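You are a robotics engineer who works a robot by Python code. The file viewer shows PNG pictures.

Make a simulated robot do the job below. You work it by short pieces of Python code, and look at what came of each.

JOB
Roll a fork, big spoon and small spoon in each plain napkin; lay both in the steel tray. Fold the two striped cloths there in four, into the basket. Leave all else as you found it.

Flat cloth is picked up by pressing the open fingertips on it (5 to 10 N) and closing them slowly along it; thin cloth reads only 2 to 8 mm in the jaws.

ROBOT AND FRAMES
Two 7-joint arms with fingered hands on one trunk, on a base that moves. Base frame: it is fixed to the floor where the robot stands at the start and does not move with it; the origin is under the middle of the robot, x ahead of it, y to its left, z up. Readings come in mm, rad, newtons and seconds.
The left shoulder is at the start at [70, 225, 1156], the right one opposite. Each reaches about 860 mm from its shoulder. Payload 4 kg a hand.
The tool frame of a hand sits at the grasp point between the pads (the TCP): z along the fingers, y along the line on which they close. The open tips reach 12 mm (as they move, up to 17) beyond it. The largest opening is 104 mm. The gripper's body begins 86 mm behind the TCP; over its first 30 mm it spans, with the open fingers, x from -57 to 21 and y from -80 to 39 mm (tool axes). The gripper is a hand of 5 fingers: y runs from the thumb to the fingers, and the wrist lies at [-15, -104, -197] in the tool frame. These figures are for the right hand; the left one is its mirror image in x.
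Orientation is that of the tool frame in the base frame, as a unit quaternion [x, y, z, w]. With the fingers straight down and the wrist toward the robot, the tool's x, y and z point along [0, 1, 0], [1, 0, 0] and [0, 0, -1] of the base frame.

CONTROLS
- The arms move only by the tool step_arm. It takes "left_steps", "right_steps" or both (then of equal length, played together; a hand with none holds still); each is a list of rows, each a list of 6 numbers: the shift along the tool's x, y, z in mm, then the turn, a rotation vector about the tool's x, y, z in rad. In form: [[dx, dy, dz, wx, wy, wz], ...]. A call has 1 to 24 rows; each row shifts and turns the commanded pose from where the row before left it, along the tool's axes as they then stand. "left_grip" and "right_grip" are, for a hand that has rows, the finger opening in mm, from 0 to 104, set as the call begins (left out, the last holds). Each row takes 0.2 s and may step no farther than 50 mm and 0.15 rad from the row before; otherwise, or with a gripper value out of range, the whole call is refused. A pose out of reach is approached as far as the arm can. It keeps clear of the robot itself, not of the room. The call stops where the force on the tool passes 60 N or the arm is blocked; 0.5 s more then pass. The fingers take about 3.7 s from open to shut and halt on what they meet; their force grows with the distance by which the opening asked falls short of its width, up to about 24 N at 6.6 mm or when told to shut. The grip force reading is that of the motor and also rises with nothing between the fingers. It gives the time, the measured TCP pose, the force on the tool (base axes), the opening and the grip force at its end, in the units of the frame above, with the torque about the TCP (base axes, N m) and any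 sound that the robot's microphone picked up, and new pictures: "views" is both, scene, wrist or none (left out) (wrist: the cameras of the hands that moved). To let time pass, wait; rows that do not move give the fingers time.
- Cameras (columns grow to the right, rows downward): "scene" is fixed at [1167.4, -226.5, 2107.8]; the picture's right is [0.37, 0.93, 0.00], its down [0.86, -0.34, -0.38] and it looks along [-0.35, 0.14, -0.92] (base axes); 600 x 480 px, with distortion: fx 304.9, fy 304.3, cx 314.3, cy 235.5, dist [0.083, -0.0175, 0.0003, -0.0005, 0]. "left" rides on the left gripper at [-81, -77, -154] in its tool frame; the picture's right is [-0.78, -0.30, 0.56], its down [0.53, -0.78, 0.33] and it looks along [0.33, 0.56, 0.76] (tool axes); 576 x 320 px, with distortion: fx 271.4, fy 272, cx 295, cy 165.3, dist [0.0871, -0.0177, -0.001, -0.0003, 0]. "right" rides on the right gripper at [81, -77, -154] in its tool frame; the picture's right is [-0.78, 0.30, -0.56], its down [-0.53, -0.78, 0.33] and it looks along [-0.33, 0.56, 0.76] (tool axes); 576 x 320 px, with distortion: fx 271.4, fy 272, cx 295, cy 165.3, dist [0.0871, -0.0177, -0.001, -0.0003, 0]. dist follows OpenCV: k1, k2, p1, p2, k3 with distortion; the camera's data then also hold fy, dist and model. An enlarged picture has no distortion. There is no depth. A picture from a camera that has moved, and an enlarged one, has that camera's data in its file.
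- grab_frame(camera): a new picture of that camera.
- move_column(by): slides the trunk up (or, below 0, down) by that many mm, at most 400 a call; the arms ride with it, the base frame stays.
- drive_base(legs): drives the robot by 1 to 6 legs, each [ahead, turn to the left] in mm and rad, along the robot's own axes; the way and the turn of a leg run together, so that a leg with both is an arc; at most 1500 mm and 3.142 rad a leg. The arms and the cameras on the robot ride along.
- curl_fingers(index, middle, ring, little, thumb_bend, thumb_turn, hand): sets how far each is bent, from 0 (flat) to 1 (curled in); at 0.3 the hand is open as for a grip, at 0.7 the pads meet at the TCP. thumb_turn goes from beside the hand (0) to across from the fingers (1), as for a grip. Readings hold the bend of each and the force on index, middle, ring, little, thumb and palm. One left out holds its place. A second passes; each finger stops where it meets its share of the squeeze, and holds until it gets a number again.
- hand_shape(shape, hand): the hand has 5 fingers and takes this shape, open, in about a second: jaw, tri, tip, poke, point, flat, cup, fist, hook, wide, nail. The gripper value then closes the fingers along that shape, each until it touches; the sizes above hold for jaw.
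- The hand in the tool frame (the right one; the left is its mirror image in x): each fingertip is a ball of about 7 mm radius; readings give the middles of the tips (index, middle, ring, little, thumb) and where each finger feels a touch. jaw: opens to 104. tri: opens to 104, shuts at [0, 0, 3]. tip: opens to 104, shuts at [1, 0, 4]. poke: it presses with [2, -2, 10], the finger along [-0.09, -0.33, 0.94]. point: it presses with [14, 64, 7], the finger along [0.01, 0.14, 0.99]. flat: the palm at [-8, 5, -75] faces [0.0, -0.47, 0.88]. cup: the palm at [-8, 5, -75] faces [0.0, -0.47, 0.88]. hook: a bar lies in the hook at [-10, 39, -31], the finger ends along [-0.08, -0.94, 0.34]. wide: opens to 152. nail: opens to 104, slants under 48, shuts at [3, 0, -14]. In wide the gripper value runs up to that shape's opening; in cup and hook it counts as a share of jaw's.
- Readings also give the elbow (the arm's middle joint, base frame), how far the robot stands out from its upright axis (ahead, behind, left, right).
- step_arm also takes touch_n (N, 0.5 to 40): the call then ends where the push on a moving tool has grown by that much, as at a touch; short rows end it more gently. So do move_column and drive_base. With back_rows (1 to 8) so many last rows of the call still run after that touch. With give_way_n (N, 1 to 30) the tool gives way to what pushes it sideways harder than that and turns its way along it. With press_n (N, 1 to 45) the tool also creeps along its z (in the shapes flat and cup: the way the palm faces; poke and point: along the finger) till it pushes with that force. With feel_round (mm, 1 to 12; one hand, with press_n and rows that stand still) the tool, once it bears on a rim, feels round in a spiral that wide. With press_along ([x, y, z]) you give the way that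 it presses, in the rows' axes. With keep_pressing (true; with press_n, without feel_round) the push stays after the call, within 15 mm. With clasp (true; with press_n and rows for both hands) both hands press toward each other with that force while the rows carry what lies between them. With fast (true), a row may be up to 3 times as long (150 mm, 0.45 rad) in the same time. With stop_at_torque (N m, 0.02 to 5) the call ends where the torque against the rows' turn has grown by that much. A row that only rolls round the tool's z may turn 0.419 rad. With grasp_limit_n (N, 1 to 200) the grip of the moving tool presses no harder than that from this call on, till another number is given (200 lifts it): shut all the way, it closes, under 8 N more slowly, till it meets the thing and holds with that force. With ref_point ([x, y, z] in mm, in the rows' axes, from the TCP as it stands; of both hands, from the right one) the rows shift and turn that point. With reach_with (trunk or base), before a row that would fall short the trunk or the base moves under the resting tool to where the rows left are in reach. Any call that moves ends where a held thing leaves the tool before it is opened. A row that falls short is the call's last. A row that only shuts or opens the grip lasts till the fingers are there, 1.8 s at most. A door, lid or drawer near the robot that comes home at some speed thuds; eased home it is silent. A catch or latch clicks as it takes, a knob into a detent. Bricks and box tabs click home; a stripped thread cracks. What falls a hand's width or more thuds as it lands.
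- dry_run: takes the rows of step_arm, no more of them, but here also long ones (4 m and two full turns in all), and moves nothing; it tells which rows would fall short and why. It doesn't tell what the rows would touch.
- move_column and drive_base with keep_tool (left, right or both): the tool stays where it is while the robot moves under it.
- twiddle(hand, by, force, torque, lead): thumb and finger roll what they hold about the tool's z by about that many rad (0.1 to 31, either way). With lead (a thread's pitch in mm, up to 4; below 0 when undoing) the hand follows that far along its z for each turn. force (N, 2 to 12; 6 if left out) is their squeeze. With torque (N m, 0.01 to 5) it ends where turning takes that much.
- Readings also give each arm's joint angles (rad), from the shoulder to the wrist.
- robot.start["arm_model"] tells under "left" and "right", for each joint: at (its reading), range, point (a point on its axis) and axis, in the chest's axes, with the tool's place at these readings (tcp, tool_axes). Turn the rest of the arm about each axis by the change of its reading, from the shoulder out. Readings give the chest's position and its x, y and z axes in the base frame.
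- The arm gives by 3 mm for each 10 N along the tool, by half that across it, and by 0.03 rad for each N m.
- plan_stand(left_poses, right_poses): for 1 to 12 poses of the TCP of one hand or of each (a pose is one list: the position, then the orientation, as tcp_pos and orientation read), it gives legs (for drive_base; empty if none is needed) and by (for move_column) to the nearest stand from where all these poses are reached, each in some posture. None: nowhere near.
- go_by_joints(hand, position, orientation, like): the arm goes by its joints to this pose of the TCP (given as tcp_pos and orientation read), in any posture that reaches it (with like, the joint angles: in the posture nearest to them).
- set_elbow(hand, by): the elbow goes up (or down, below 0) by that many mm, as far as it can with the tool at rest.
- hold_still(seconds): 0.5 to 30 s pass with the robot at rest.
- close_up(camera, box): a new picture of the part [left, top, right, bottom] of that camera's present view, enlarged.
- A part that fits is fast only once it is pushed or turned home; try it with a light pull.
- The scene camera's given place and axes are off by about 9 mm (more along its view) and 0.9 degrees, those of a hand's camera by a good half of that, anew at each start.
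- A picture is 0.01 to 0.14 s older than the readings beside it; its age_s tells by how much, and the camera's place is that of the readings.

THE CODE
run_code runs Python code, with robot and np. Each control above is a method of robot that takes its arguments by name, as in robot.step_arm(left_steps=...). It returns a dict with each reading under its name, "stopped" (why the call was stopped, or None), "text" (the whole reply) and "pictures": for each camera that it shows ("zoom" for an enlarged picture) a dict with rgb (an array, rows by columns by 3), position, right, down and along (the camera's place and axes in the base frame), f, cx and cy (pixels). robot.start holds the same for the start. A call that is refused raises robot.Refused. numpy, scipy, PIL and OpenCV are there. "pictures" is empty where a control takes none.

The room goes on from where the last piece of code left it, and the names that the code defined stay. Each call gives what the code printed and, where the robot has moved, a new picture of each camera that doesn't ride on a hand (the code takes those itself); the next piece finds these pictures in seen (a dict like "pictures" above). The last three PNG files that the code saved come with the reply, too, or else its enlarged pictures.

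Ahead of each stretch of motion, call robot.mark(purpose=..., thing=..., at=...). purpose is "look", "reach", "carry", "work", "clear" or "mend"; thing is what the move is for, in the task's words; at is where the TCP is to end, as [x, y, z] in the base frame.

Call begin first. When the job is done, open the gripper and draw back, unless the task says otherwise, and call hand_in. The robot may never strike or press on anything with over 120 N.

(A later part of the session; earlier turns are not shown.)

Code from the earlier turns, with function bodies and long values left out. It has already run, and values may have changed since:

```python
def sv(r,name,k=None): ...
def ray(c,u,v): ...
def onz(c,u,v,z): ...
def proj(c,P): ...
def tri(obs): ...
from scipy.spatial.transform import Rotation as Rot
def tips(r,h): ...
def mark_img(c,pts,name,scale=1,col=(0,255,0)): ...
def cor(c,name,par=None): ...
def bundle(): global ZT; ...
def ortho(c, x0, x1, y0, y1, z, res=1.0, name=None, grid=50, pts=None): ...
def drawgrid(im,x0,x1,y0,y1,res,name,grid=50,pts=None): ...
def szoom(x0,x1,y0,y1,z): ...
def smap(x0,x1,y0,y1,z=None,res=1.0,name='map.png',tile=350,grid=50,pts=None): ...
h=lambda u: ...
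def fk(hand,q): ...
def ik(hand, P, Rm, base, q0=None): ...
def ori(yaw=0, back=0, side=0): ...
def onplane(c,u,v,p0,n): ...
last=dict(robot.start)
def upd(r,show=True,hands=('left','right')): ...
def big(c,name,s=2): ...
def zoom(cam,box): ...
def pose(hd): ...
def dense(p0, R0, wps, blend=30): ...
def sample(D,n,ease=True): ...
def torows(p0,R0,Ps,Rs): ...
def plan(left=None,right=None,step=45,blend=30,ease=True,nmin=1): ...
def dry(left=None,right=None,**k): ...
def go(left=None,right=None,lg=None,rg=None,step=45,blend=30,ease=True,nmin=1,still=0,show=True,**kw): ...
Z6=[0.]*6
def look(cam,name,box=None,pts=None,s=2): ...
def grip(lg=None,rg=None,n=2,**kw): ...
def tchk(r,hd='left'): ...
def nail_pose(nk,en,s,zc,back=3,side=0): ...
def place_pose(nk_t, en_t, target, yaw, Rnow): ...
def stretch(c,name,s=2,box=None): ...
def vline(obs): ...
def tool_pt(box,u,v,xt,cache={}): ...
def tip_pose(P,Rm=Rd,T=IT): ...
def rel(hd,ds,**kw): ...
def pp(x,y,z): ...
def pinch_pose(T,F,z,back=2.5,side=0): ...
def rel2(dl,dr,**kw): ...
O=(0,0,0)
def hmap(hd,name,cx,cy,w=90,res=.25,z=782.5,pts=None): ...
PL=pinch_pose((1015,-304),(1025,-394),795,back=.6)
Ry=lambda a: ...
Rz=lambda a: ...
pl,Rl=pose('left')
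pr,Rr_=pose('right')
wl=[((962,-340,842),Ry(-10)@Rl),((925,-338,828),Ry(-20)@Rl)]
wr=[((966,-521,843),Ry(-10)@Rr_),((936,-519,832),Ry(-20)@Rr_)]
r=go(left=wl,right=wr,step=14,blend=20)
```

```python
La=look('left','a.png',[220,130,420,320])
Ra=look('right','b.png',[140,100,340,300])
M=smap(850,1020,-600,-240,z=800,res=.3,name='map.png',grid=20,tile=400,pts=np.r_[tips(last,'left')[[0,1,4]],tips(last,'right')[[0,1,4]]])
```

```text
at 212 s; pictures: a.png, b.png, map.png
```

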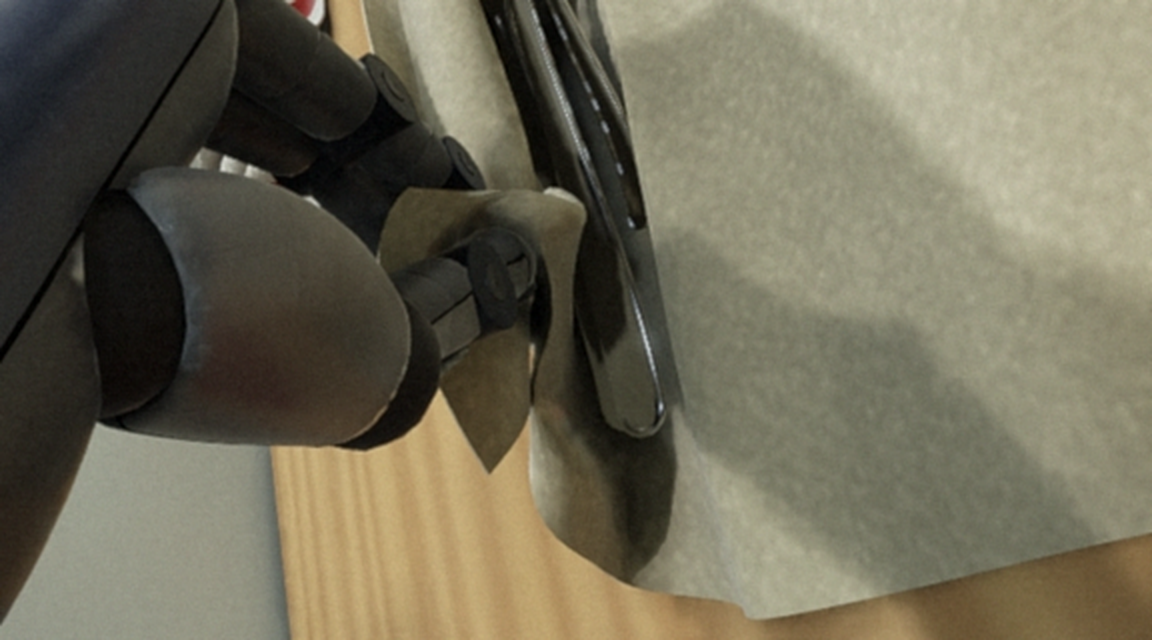

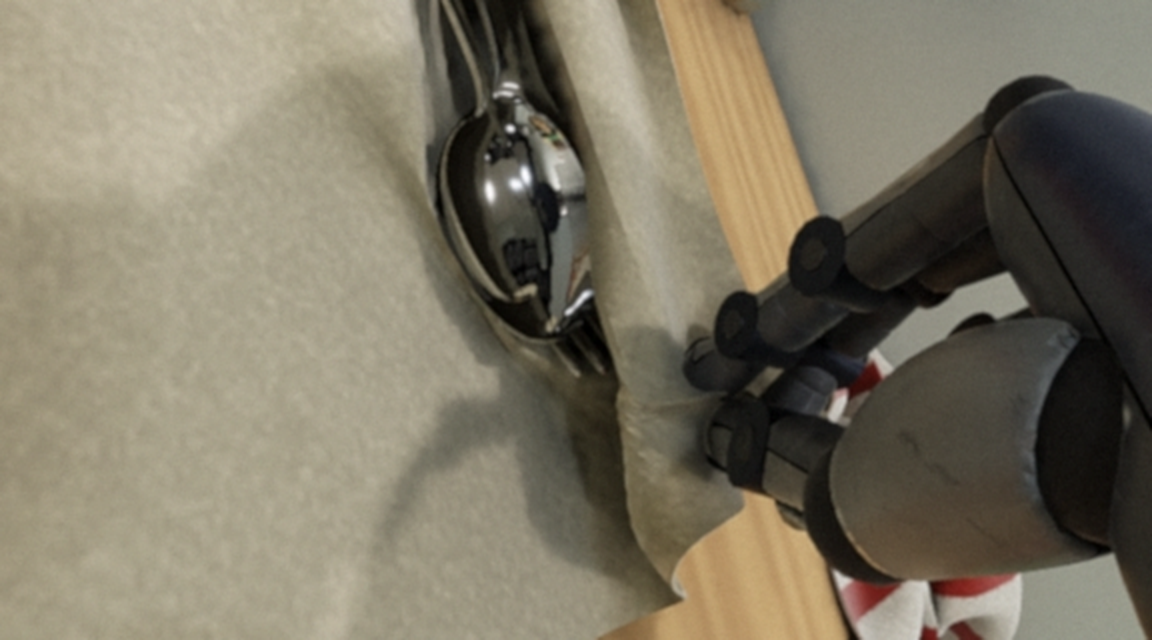

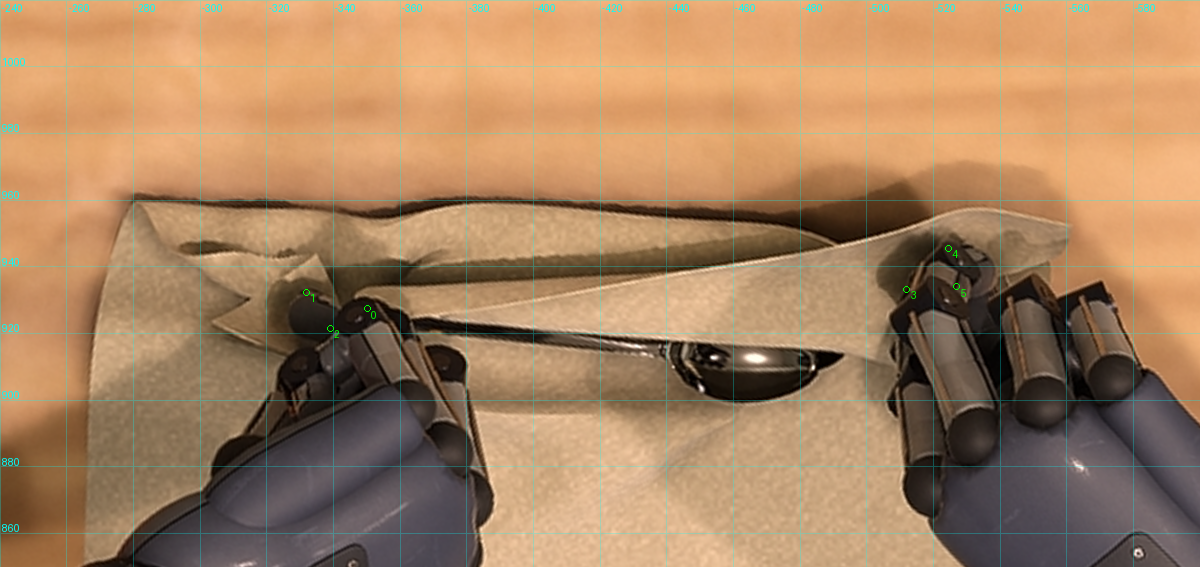

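```python
pl,Rl=pose('left');pr,Rr_=pose('right')
wl=[((893,-338,822),Ry(-25)@Rl)];wr=[((900,-516,828),Ry(-24)@Rr_)]
for hd,w in(('left',wl),('right',wr)):
    cam=np.array([-81 if hd=='left' else 81,-77,-154.]);print(hd,'cam',np.array(w[0][0])+w[0][1]@cam,'thumb base',np.array(w[0][0])+w[0][1]@np.array([0,-68,-90.]))
dry(left=wl,right=wr)
r=go(left=wl,right=wr,step=10)
La=look('left','a.png')
Ra=look('right','b.png')
M=smap(800,1020,-600,-240,z=800,res=.3,name='map.png',grid=20,tile=400,pts=np.r_[tips(last,'left')[[0,1,4]],tips(last,'right')[[0,1,4]]])
```

```text
left cam [ 715.785 -269.221  830.393] thumb base [ 813.703 -269.833  864.3  ]
right cam [ 711.425 -536.13   812.498] thumb base [ 804.311 -575.067  836.872]
5 rows; every row is in reach
left fingertips at the last pose, as now bent (base frame): [[897.0, -352.0, 819.0], [897.0, -333.0, 830.0], [851.0, -330.0, 878.0], [854.0, -328.0, 890.0], [890.0, -340.0, 819.0]]
right fingertips at the last pose, as now bent (base frame): [[899.0, -508.0, 821.0], [908.0, -520.0, 833.0], [853.0, -540.0, 876.0], [855.0, -548.0, 885.0], [900.0, -522.0, 822.0]]
t 215.8 stopped: None
  left [892.5, -337.6, 821.5] F [-1.5, -4.7, -1.2] w 0.0 gf 24.1 ff [0.0, 0.0, 0.0, 0.0, 0.1, 0.0] elb [687.0, 77.0, 952.0]
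  right [900.7, -516.4, 828.1] F [1.8, 1.7, -0.9] w 0.0 gf 23.5 ff [0.1, 0.0, 0.0, 0.0, 0.1, 0.1] elb [440.0, -749.0, 965.0]
at 216 s; pictures: scene, a.png, b.png, map.png
```

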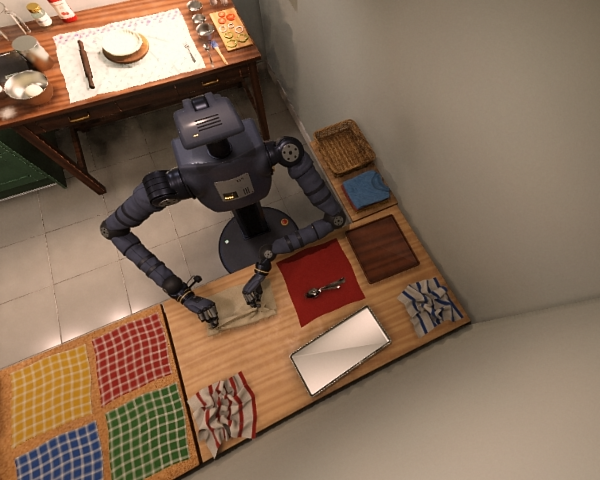

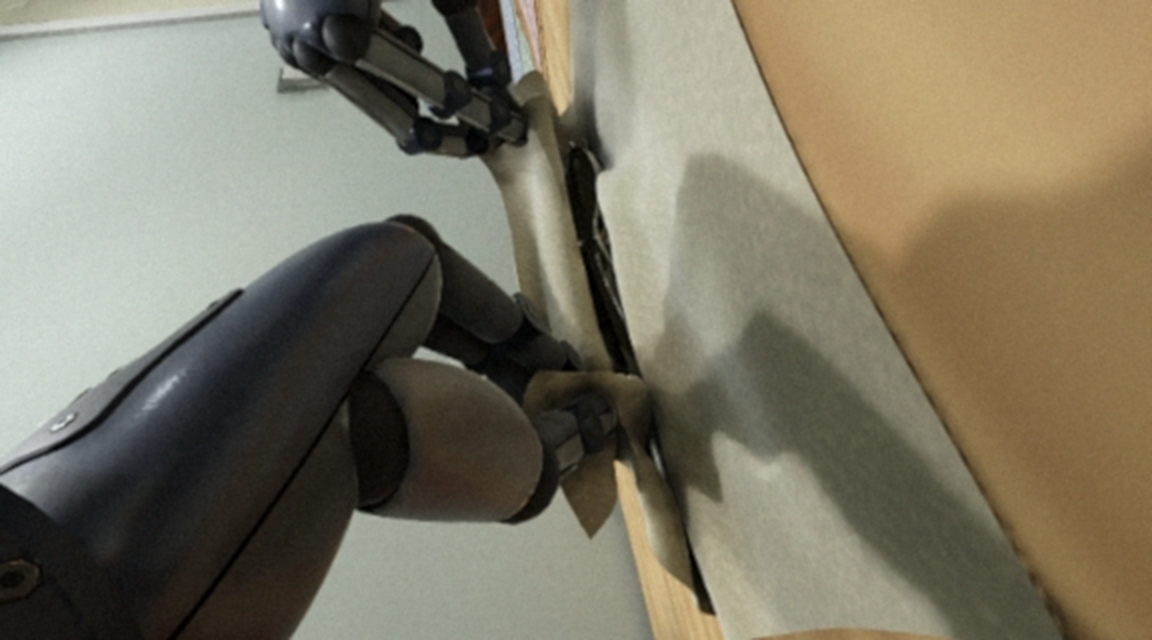

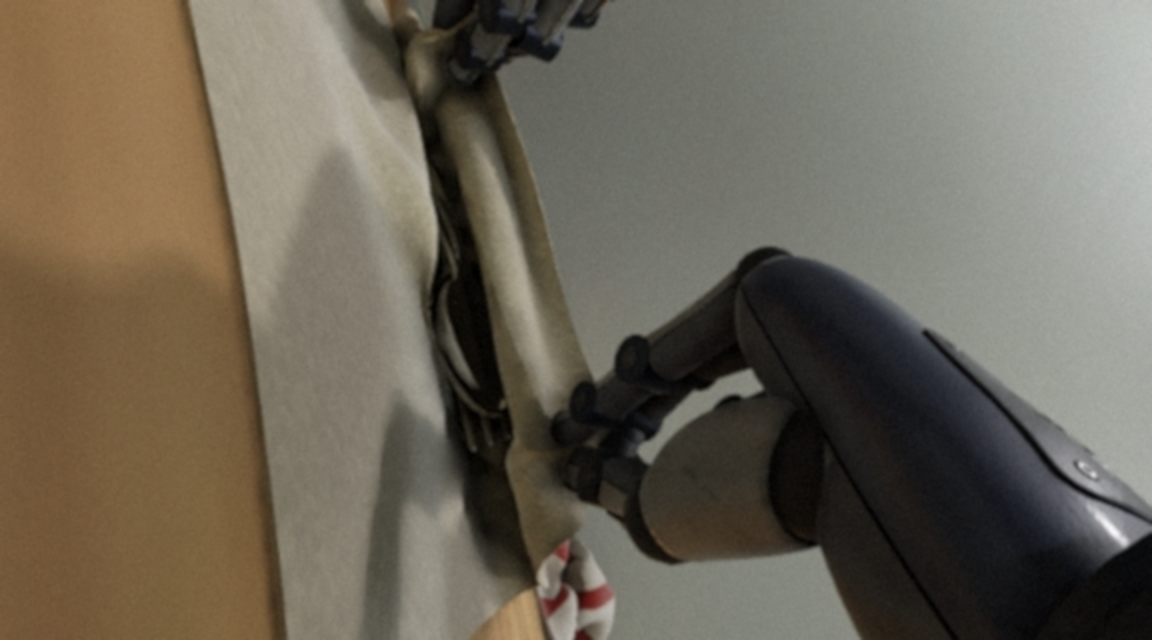

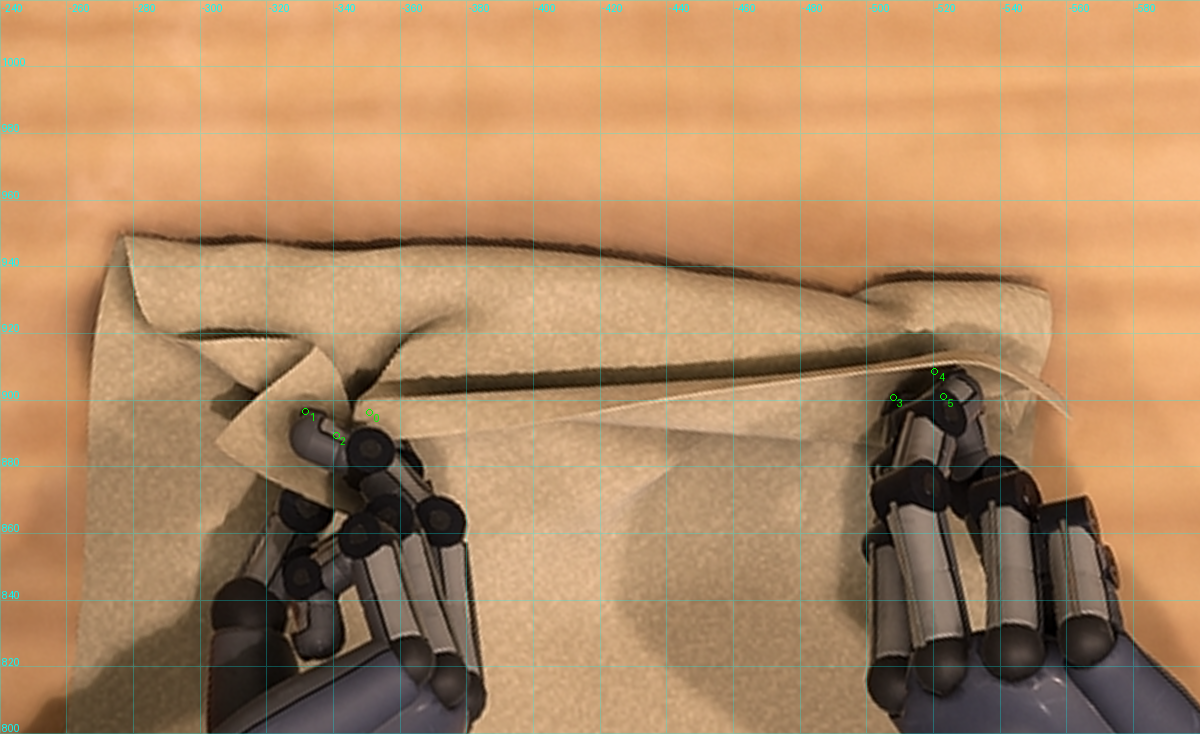

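```python
r=rel2([(-5,-1,-2),(-6,-1,-3),(-3,0,-1)],[(-5,0,0),(-6,0,-1),(-3,0,0)])
robot.mark(purpose='clear',thing='beige napkin',at=[810,-325,860])
r=grip(lg=40,rg=40,n=1)
Sb=smap(780,1000,-600,-240,z=800,res=.4,name='c.png',grid=20,tile=400)
pl,Rl=pose('left');pr,Rr_=pose('right')
r=go(left=[(pl+[-35,3,8],None),((800,-320,865),Ry(25)@Rl)],right=[(pr+[-35,-3,8],None),((805,-535,868),Ry(25)@Rr_)],step=25,blend=20)
La=look('left','a.png')
M=smap(700,1000,-600,-240,z=795,res=.35,name='map.png',grid=20,tile=400)
```

```text
t 216.7 stopped: None
  left [879.1, -339.7, 815.8] F [0.0, -5.9, -2.8] w 0.0 gf 23.9 ff [0.0, 0.0, 0.0, 0.0, 0.0, 0.1] elb [680.0, 76.0, 944.0]
  right [885.9, -516.3, 827.2] F [-1.9, 3.0, 0.3] w 0.0 gf 24.1 ff [0.0, 0.0, 0.0, 0.0, 0.0, 0.0] elb [426.0, -749.0, 967.0]
t 218.1 stopped: None
  left [879.3, -339.6, 816.0] F [-0.1, -5.5, -2.8] w 40.5 gf 0.1 ff [0.1, 0.0, 0.1, 0.1, 0.0, 0.0] elb [680.0, 76.0, 945.0]
  right [886.3, -516.4, 827.3] F [-2.0, 2.6, 0.4] w 40.7 gf 0.0 ff [0.0, 0.0, 0.0, 0.0, 0.0, 0.1] elb [426.0, -749.0, 967.0]
t 220.2 stopped: None
  left [799.4, -320.5, 865.1] F [-1.1, -3.7, -1.2] w 40.5 gf 0.0 ff [0.1, 0.0, 0.1, 0.0, 0.1, 0.0] elb [706.0, 94.0, 985.0]
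  right [805.0, -534.9, 867.4] F [0.8, -0.3, -0.5] w 40.7 gf 0.1 ff [0.0, 0.1, 0.1, 0.0, 0.0, 0.0] elb [414.0, -807.0, 1098.0]
at 220 s; pictures: scene, c.png, a.png, map.png
```

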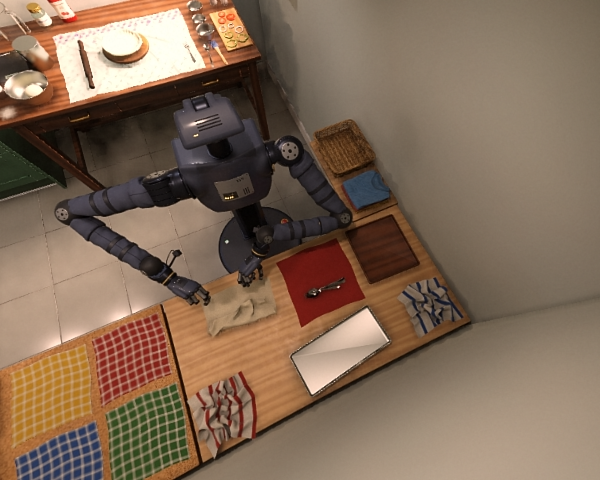

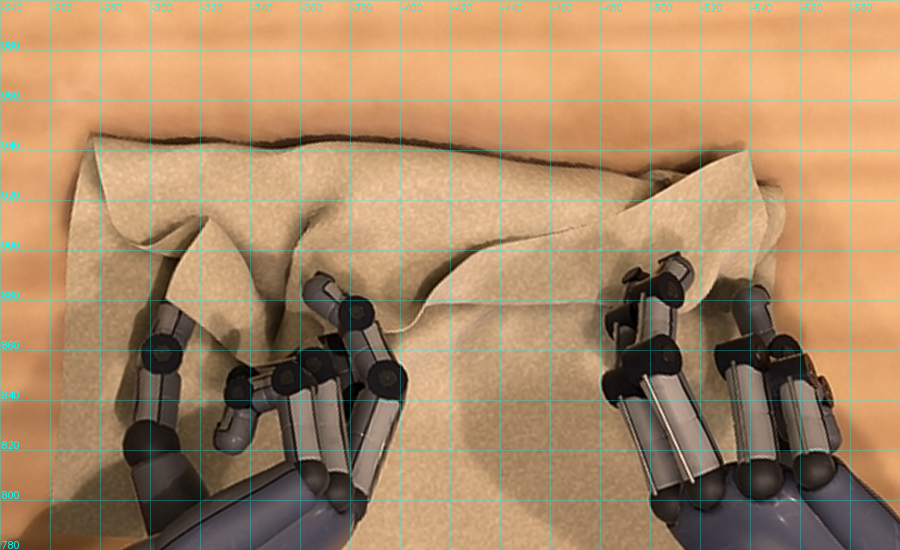

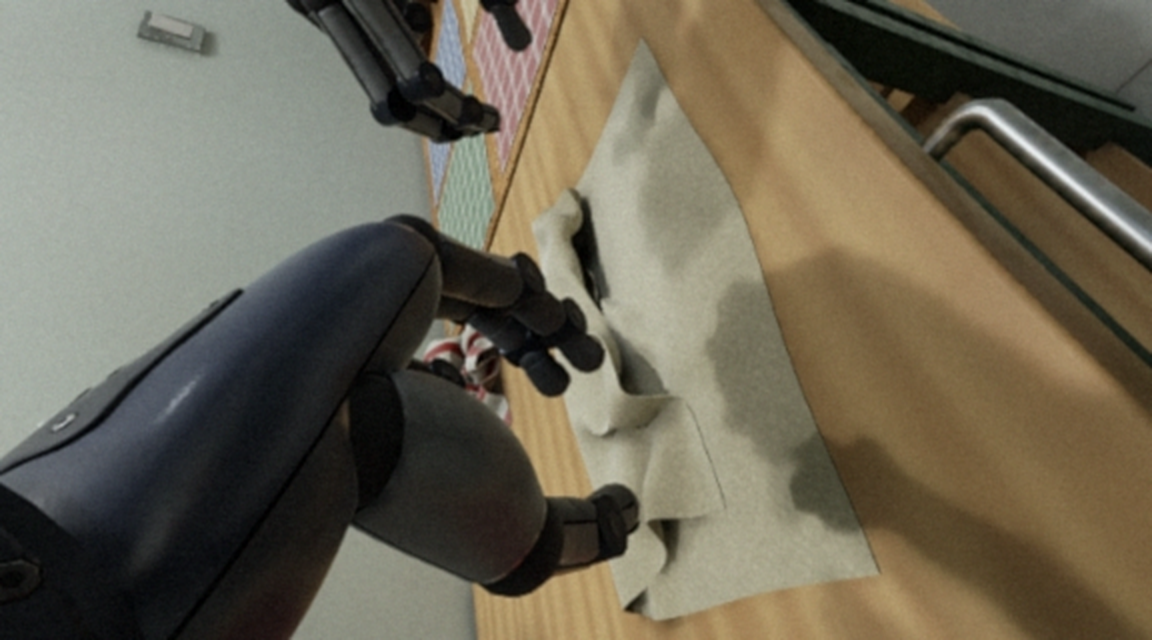

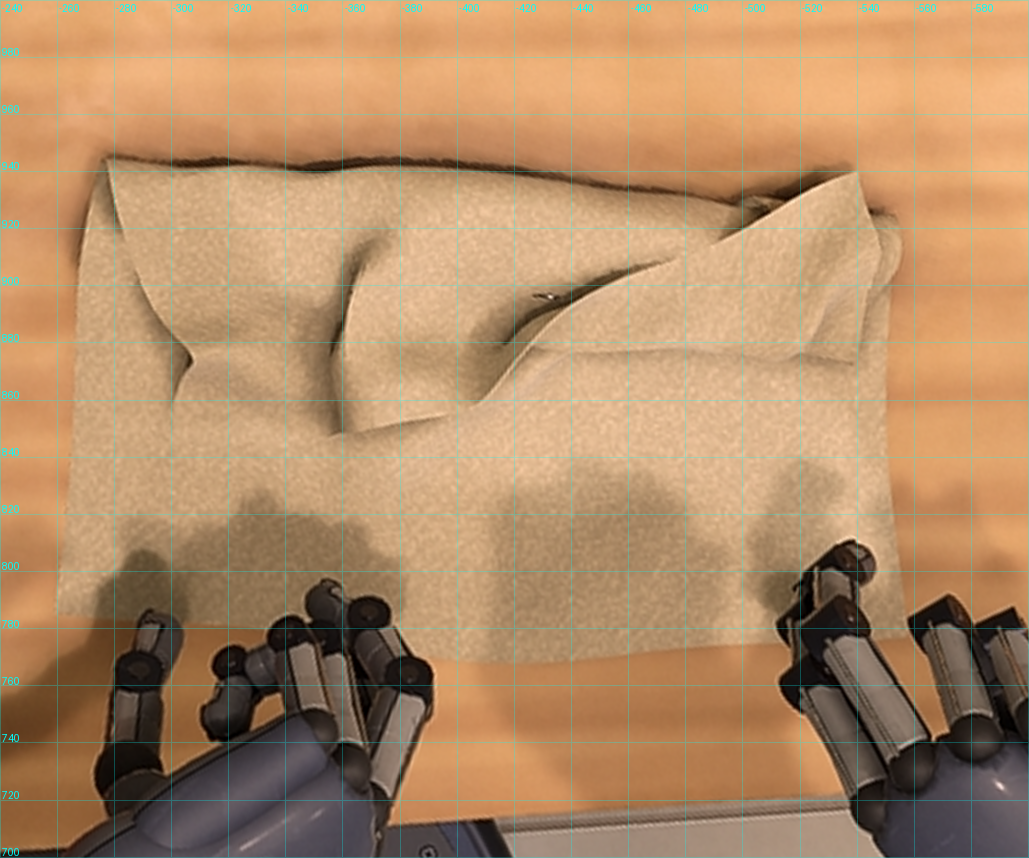

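```python
PL=pinch_pose((790,-271),(786,-331),803,back=.6);PR=pinch_pose((783,-550),(779,-490),803,back=.6)
dry(left=[(PL[0]+[0,0,25],PL[1]),(PL[0]-[0,0,10],PL[1])],right=[(PR[0]+[0,0,25],PR[1]),(PR[0]-[0,0,10],PR[1])])
robot.mark(purpose='reach',thing='beige napkin, near corners',at=[788,-301,793])
r=go(left=[(PL[0]+[0,0,25],PL[1]),(PL[0],PL[1])],right=[(PR[0]+[0,0,25],PR[1]),(PR[0],PR[1])],lg=PL[2],rg=PR[2],step=30,blend=20)
hmap('left','a.png',810,-310);hmap('right','b.png',810,-510)
print(tips(last,'left')[[0,1,4]],tips(last,'right')[[0,1,4]])
```

```text
9 rows; every row is in reach
left fingertips at the last pose, as now bent (base frame): [[777.0, -326.0, 790.0], [795.0, -328.0, 790.0], [814.0, -294.0, 849.0], [825.0, -294.0, 855.0], [790.0, -272.0, 790.0]]
right fingertips at the last pose, as now bent (base frame): [[771.0, -494.0, 791.0], [789.0, -492.0, 790.0], [807.0, -526.0, 848.0], [818.0, -527.0, 855.0], [783.0, -548.0, 790.0]]
t 223.2 stopped: None
  left [788.2, -300.2, 803.2] F [0.0, -0.1, 0.4] w 44.7 gf 0.1 ff [0.2, 0.0, 0.0, 0.0, 0.0, 0.0] elb [720.0, 102.0, 1012.9]
  right [781.7, -520.0, 802.7] F [-1.7, 0.3, 0.4] w 44.9 gf 0.1 ff [0.1, 0.0, 0.1, 0.1, 0.0, 0.0] elb [635.0, -769.0, 1216.0]
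[[ 777.081 -329.096  799.654]
 [ 794.243 -330.257  800.225]
 [ 789.405 -269.437  800.453]] [[ 771.335 -490.614  798.86 ]
 [ 788.364 -489.023  799.338]
 [ 784.081 -550.876  799.195]]
at 223 s; pictures: scene, a.png, b.png
```

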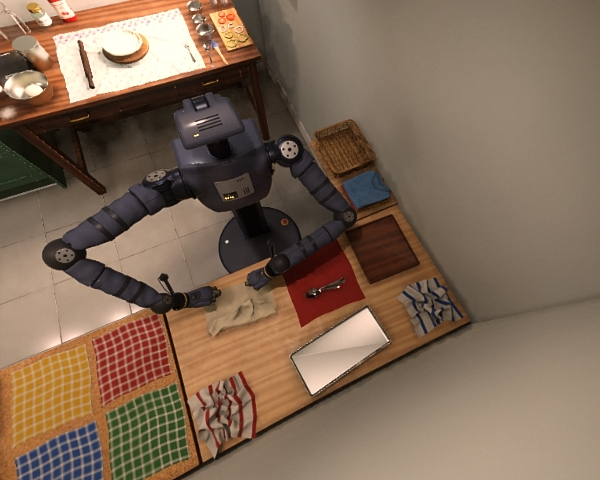

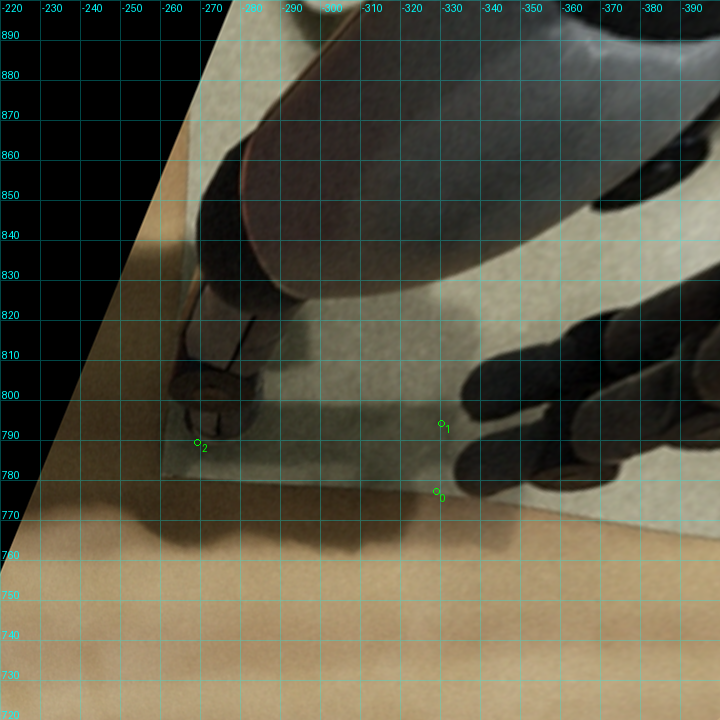

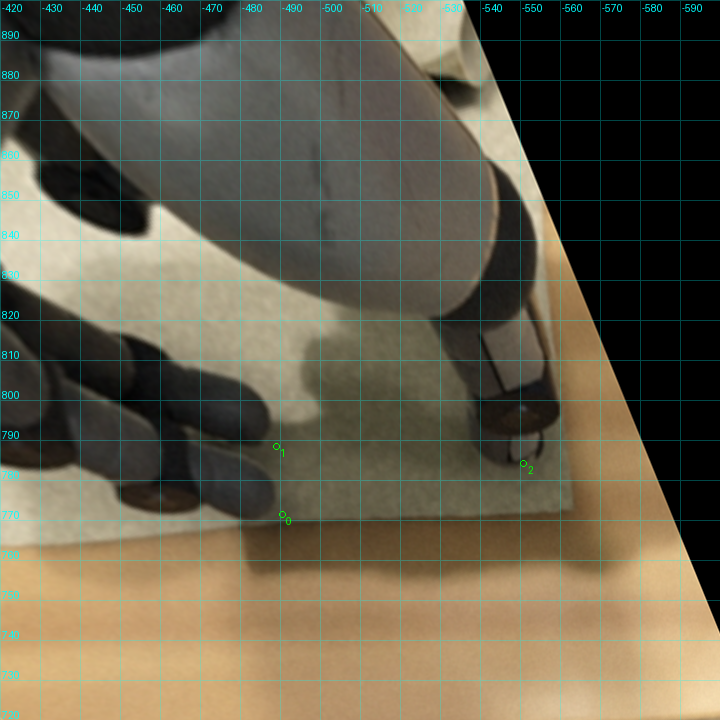

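```python
print(pose('left'),pose('right'))
print(last.keys())
smap(680,1080,-640,-180,783,0.5,'m1.png')
```

```text
(array([ 788.2, -300.2,  803.2]), array([[ 0.998, -0.062, -0.002],
       [-0.062, -0.998, -0.008],
       [-0.002,  0.008, -1.   ]])) (array([ 781.7, -520. ,  802.7]), array([[-0.998, -0.07 ,  0.004],
       [-0.07 ,  0.997,  0.01 ],
       [-0.004,  0.01 , -1.   ]]))
dict_keys(['stopped', 'text', 'clock', 'left_tcp_pos', 'left_orientation', 'left_force', 'left_torque', 'left_width', 'left_gripper_force', 'left_shape', 'left_bend', 'left_finger forces', 'left_fingertips', 'left_joint angles', 'left_elbow', 'right_tcp_pos', 'right_orientation', 'right_force', 'right_torque', 'right_width', 'right_gripper_force', 'right_shape', 'right_bend', 'right_finger forces', 'right_fingertips', 'right_joint angles', 'right_elbow', 'trunk travel left (down, up)', 'robot x, y, heading', 'stands out', 'chest position', 'chest axes', 'pictures', 'arm_model', "left joints allow a turn about the tool's z of", "right joints allow a turn about the tool's z of", 'left_touch', 'left_mean force', 'right_mean force', 'stopped in row 3 (left hand)', 'stopped in row 4 (left hand)', 'left hand out of reach, approached as far as the arm can', 'right_touch'])
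at 223 s; pictures: m1.png
```

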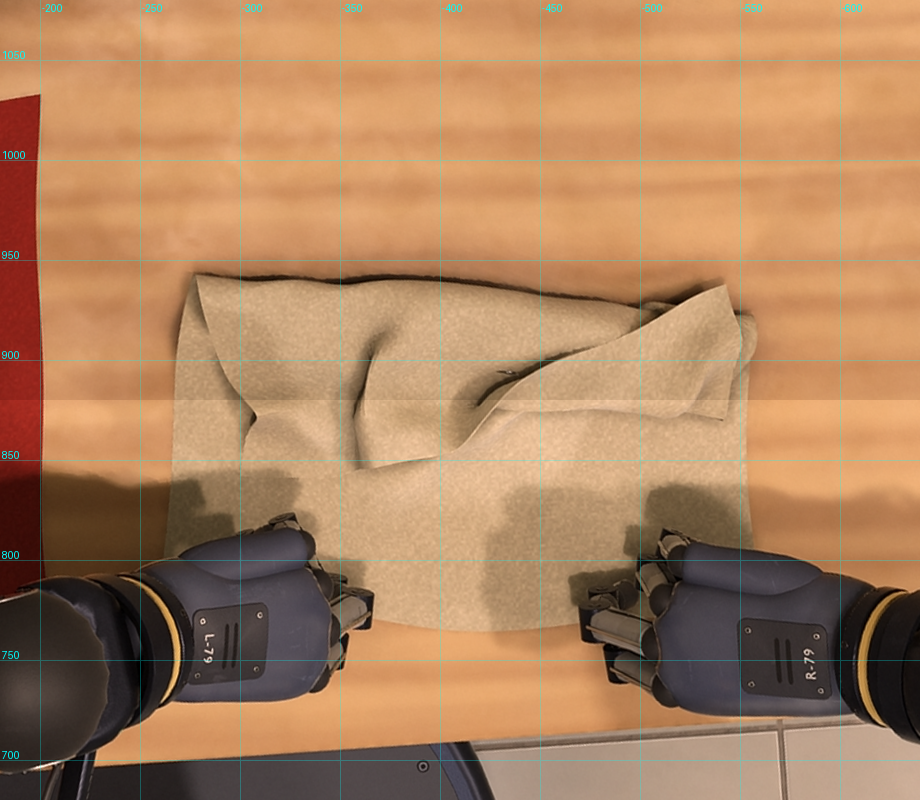

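```python
robot.mark(purpose='work',thing='beige napkin, pinch near corners',at=[788,-315,792])
r=rel2([(0,0,-4.5),(0,0,-4),O,O,O,O],[(0,0,-4.5),(0,0,-4),O,O,O,O],press_n=9)
print(tips(last,'left'),tips(last,'right'))
```

```text
t 224.9 stopped: None
  left [788.7, -300.9, 792.4] F [1.7, -1.2, 8.3] w 45.8 gf 0.1 ff [0.0, 0.0, 0.1, 0.0, 1.8, 0.1] elb [718.0, 100.0, 1008.0]
  right [781.4, -519.0, 792.4] F [-1.6, -0.5, 9.1] w 45.5 gf 0.0 ff [0.0, 0.0, 0.0, 0.1, 0.9, 0.0] elb [650.0, -758.0, 1223.0]
[[ 778.071 -330.327  788.799]
 [ 794.761 -330.958  789.467]
 [ 814.488 -294.848  848.25 ]
 [ 825.113 -294.357  854.386]
 [ 789.921 -270.137  789.655]] [[ 769.788 -490.296  788.585]
 [ 788.07  -488.016  789.115]
 [ 807.122 -524.975  848.476]
 [ 817.825 -526.482  852.917]
 [ 784.068 -551.059  789.423]]
at 225 s; pictures: scene
```

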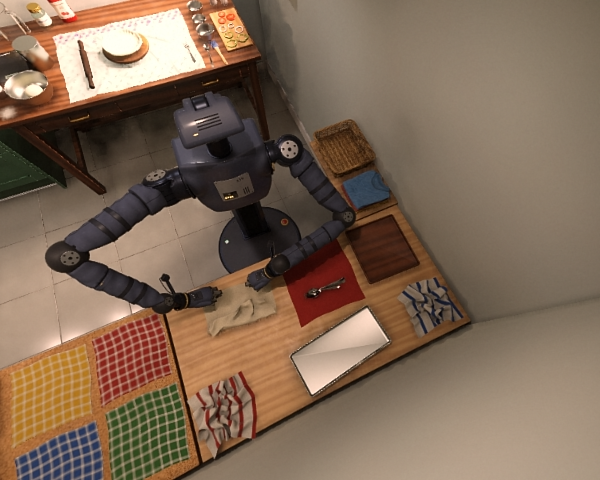

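```python
rows=[[0,2.3,0,0,0,0]]*8+[Z6]*3
r=upd(robot.step_arm(left_steps=rows,right_steps=rows,left_grip=0,right_grip=0,press_n=9),True,('left','right'))
print(last['left_fingertips'],last['right_fingertips'])
look('left','l.png');look('right','r.png')
```

```text
t 227.6 stopped: None
  left [787.6, -318.6, 793.4] F [0.6, 2.5, 10.9] w 0.0 gf 24.3 ff [0.0, 0.0, 0.0, 0.1, 6.8, 0.0] elb [724.0, 84.0, 1005.0]
  right [780.5, -500.8, 792.5] F [0.3, -0.6, 7.4] w 0.0 gf 24.0 ff [0.0, 0.0, 0.0, 0.0, 0.0, 0.1] elb [663.0, -748.0, 1227.0]
[[-7.9, 4.7, 3.0], [7.7, 1.4, 5.3], [25.5, -6.9, -56.7], [35.4, -7.7, -63.7], [-0.6, -9.7, 4.2]] [[7.4, 0.4, 3.7], [-9.4, 1.1, 4.4], [-25.4, -7.4, -59.7], [-36.9, -6.8, -65.1], [-0.9, -9.4, 3.0]]
at 229 s; pictures: scene, l.png, r.png
```

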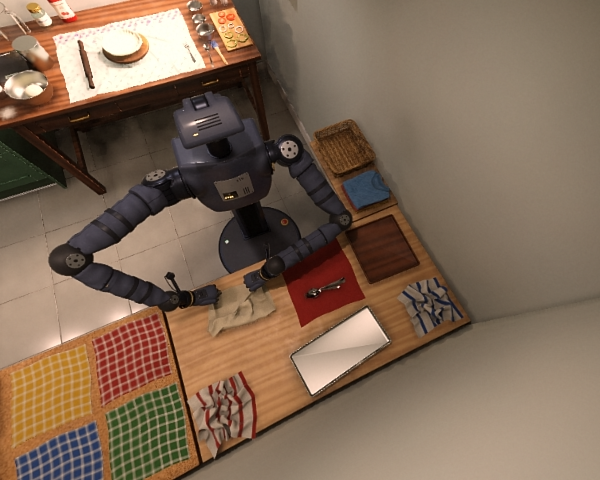

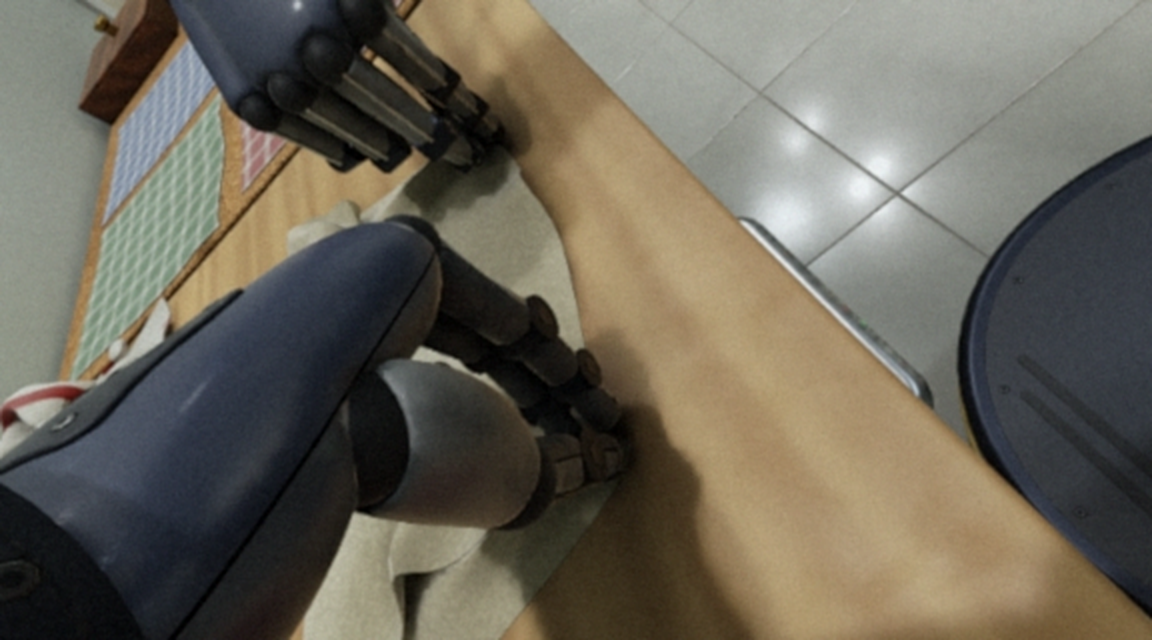

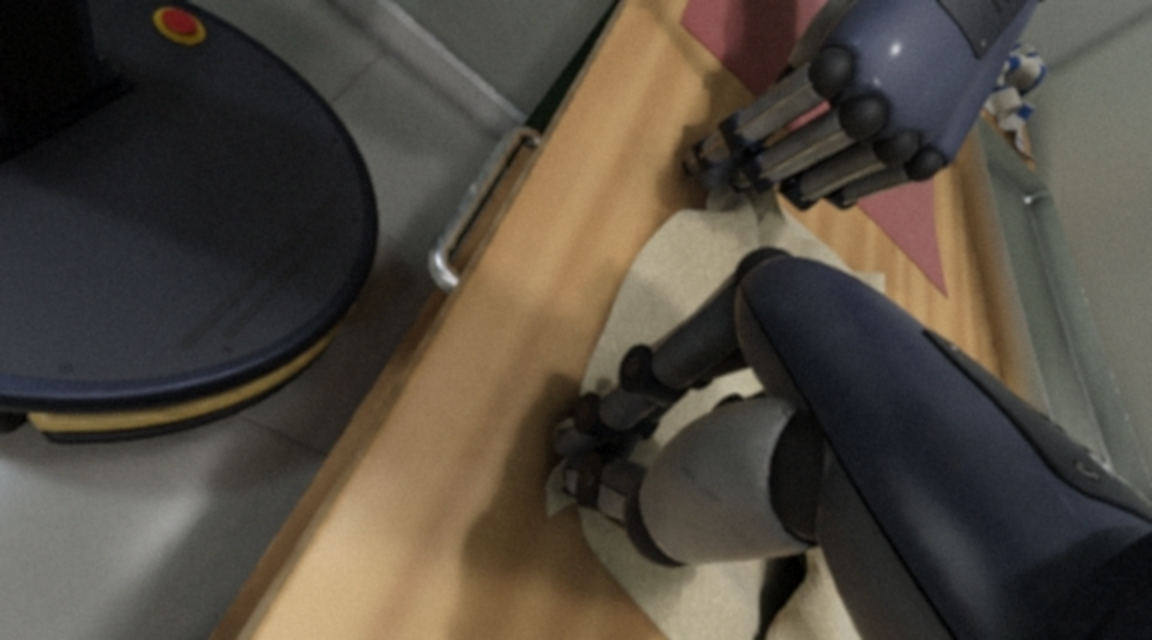

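```python
look('left','l.png',[220,150,380,290]);look('right','r.png',[230,170,370,290]);look('right','r2.png',[320,50,430,140])
```

```text
at 232 s; pictures: l.png, r.png, r2.png
```

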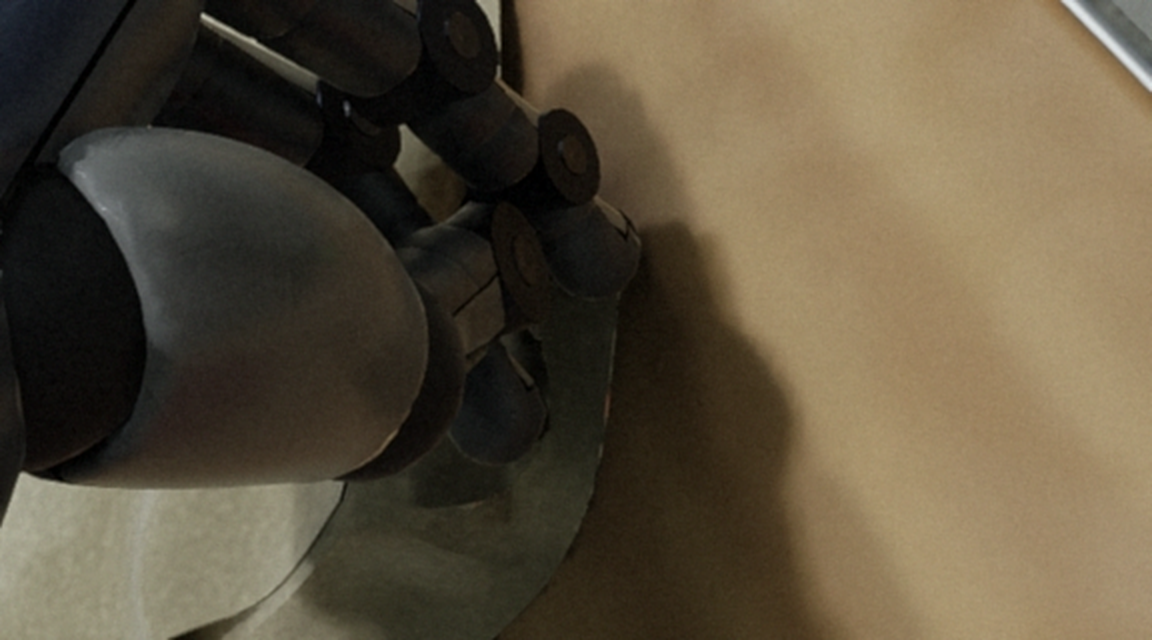

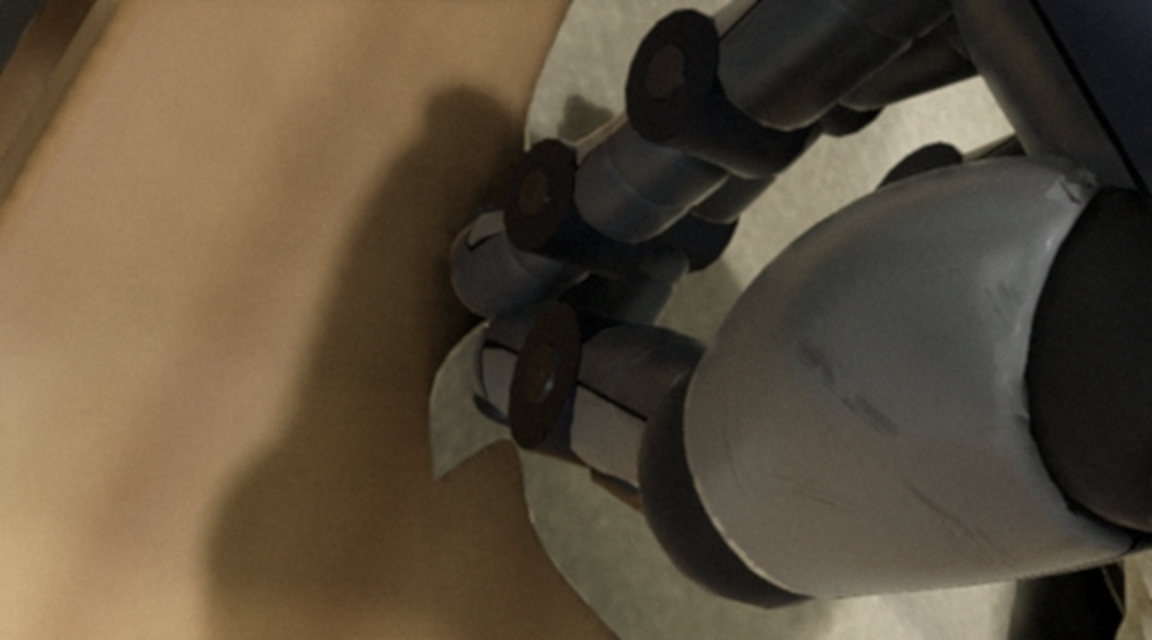

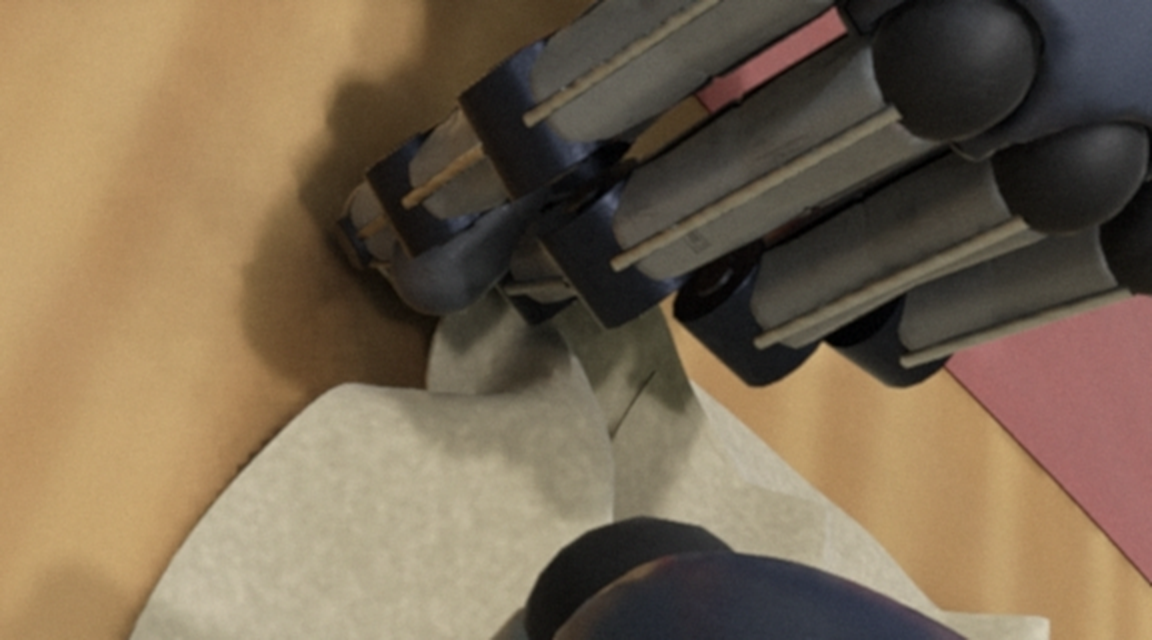

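```python
robot.mark(purpose='work',thing='beige napkin, lift the near edge',at=[790,-318,825])
r=rel2([(0,0,8),(1,0,12),(2,0,12)],[(0,0,8),(1,0,12),(2,0,12)])
print(last['left_fingertips'],last['right_fingertips'])
look('left','l.png',[150,30,400,300]);look('right','r.png',[200,30,450,300])
```

```text
t 233.6 stopped: None
  left [789.7, -318.6, 819.6] F [0.9, -0.5, -0.5] w 0.0 gf 9.7 ff [0.0, 0.0, 0.0, 0.0, 0.0, 0.0] elb [730.0, 86.0, 1016.0]
  right [783.1, -502.2, 821.2] F [-0.8, 0.8, 0.3] w 0.0 gf 24.6 ff [0.1, 0.2, 0.0, 0.0, 0.0, 0.0] elb [651.0, -752.0, 1245.0]
[[-10.1, 3.0, 3.3], [9.2, -12.0, -4.9], [25.4, -3.6, -65.4], [36.9, -4.8, -69.8], [-0.1, 10.0, -3.2]] [[7.4, 0.4, 3.7], [-7.9, 1.2, 3.2], [-25.4, -4.0, -65.6], [-37.0, -4.9, -69.7], [0.0, -9.3, 3.4]]
at 234 s; pictures: scene, l.png, r.png
```

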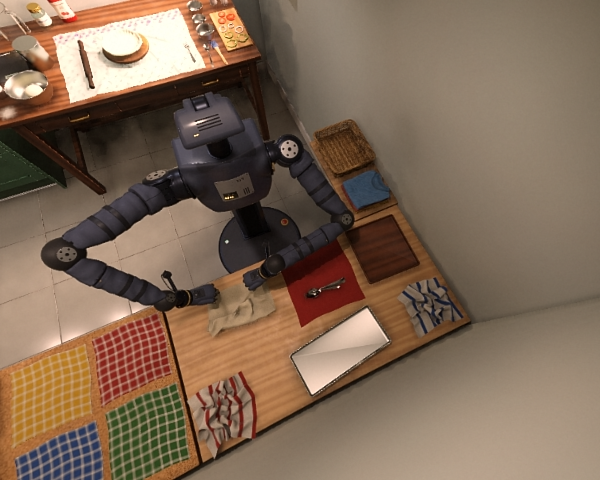

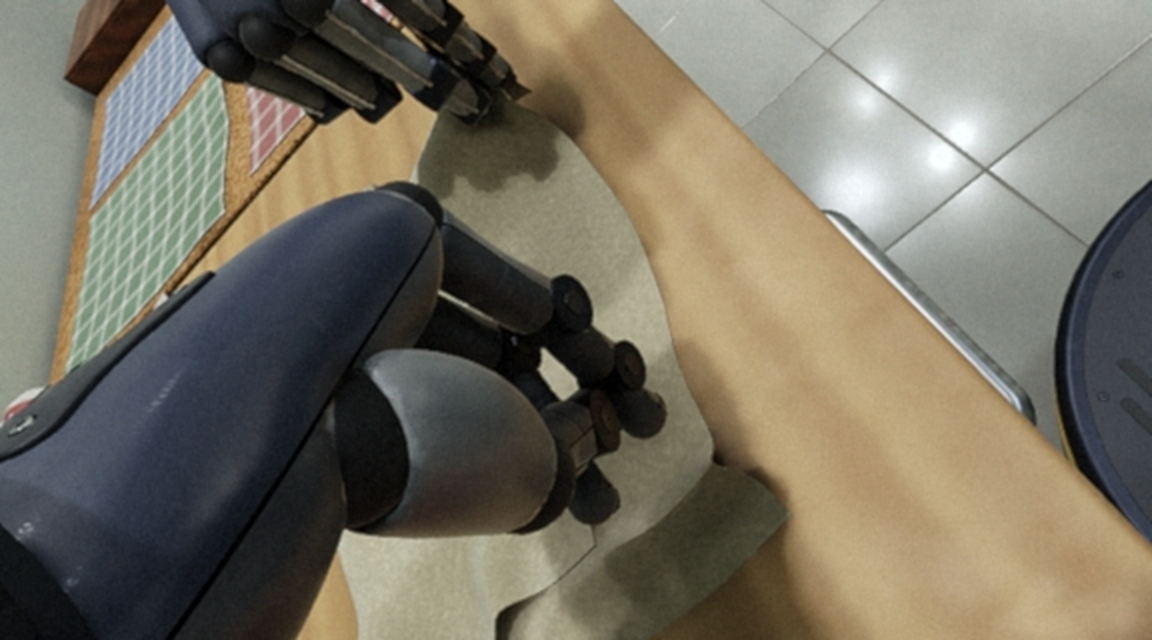

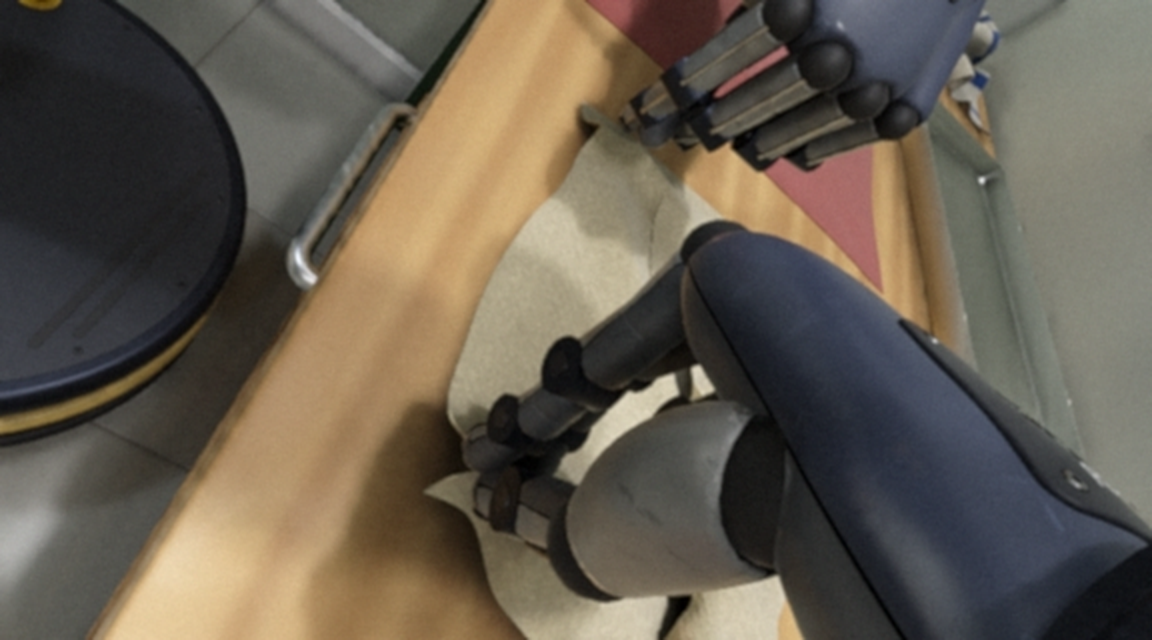

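```python
hmap('left','h1.png',810,-315,80)
smap(700,1000,-620,-220,783,0.4,'m1.png')
```

```text
at 234 s; pictures: h1.png, m1.png
```

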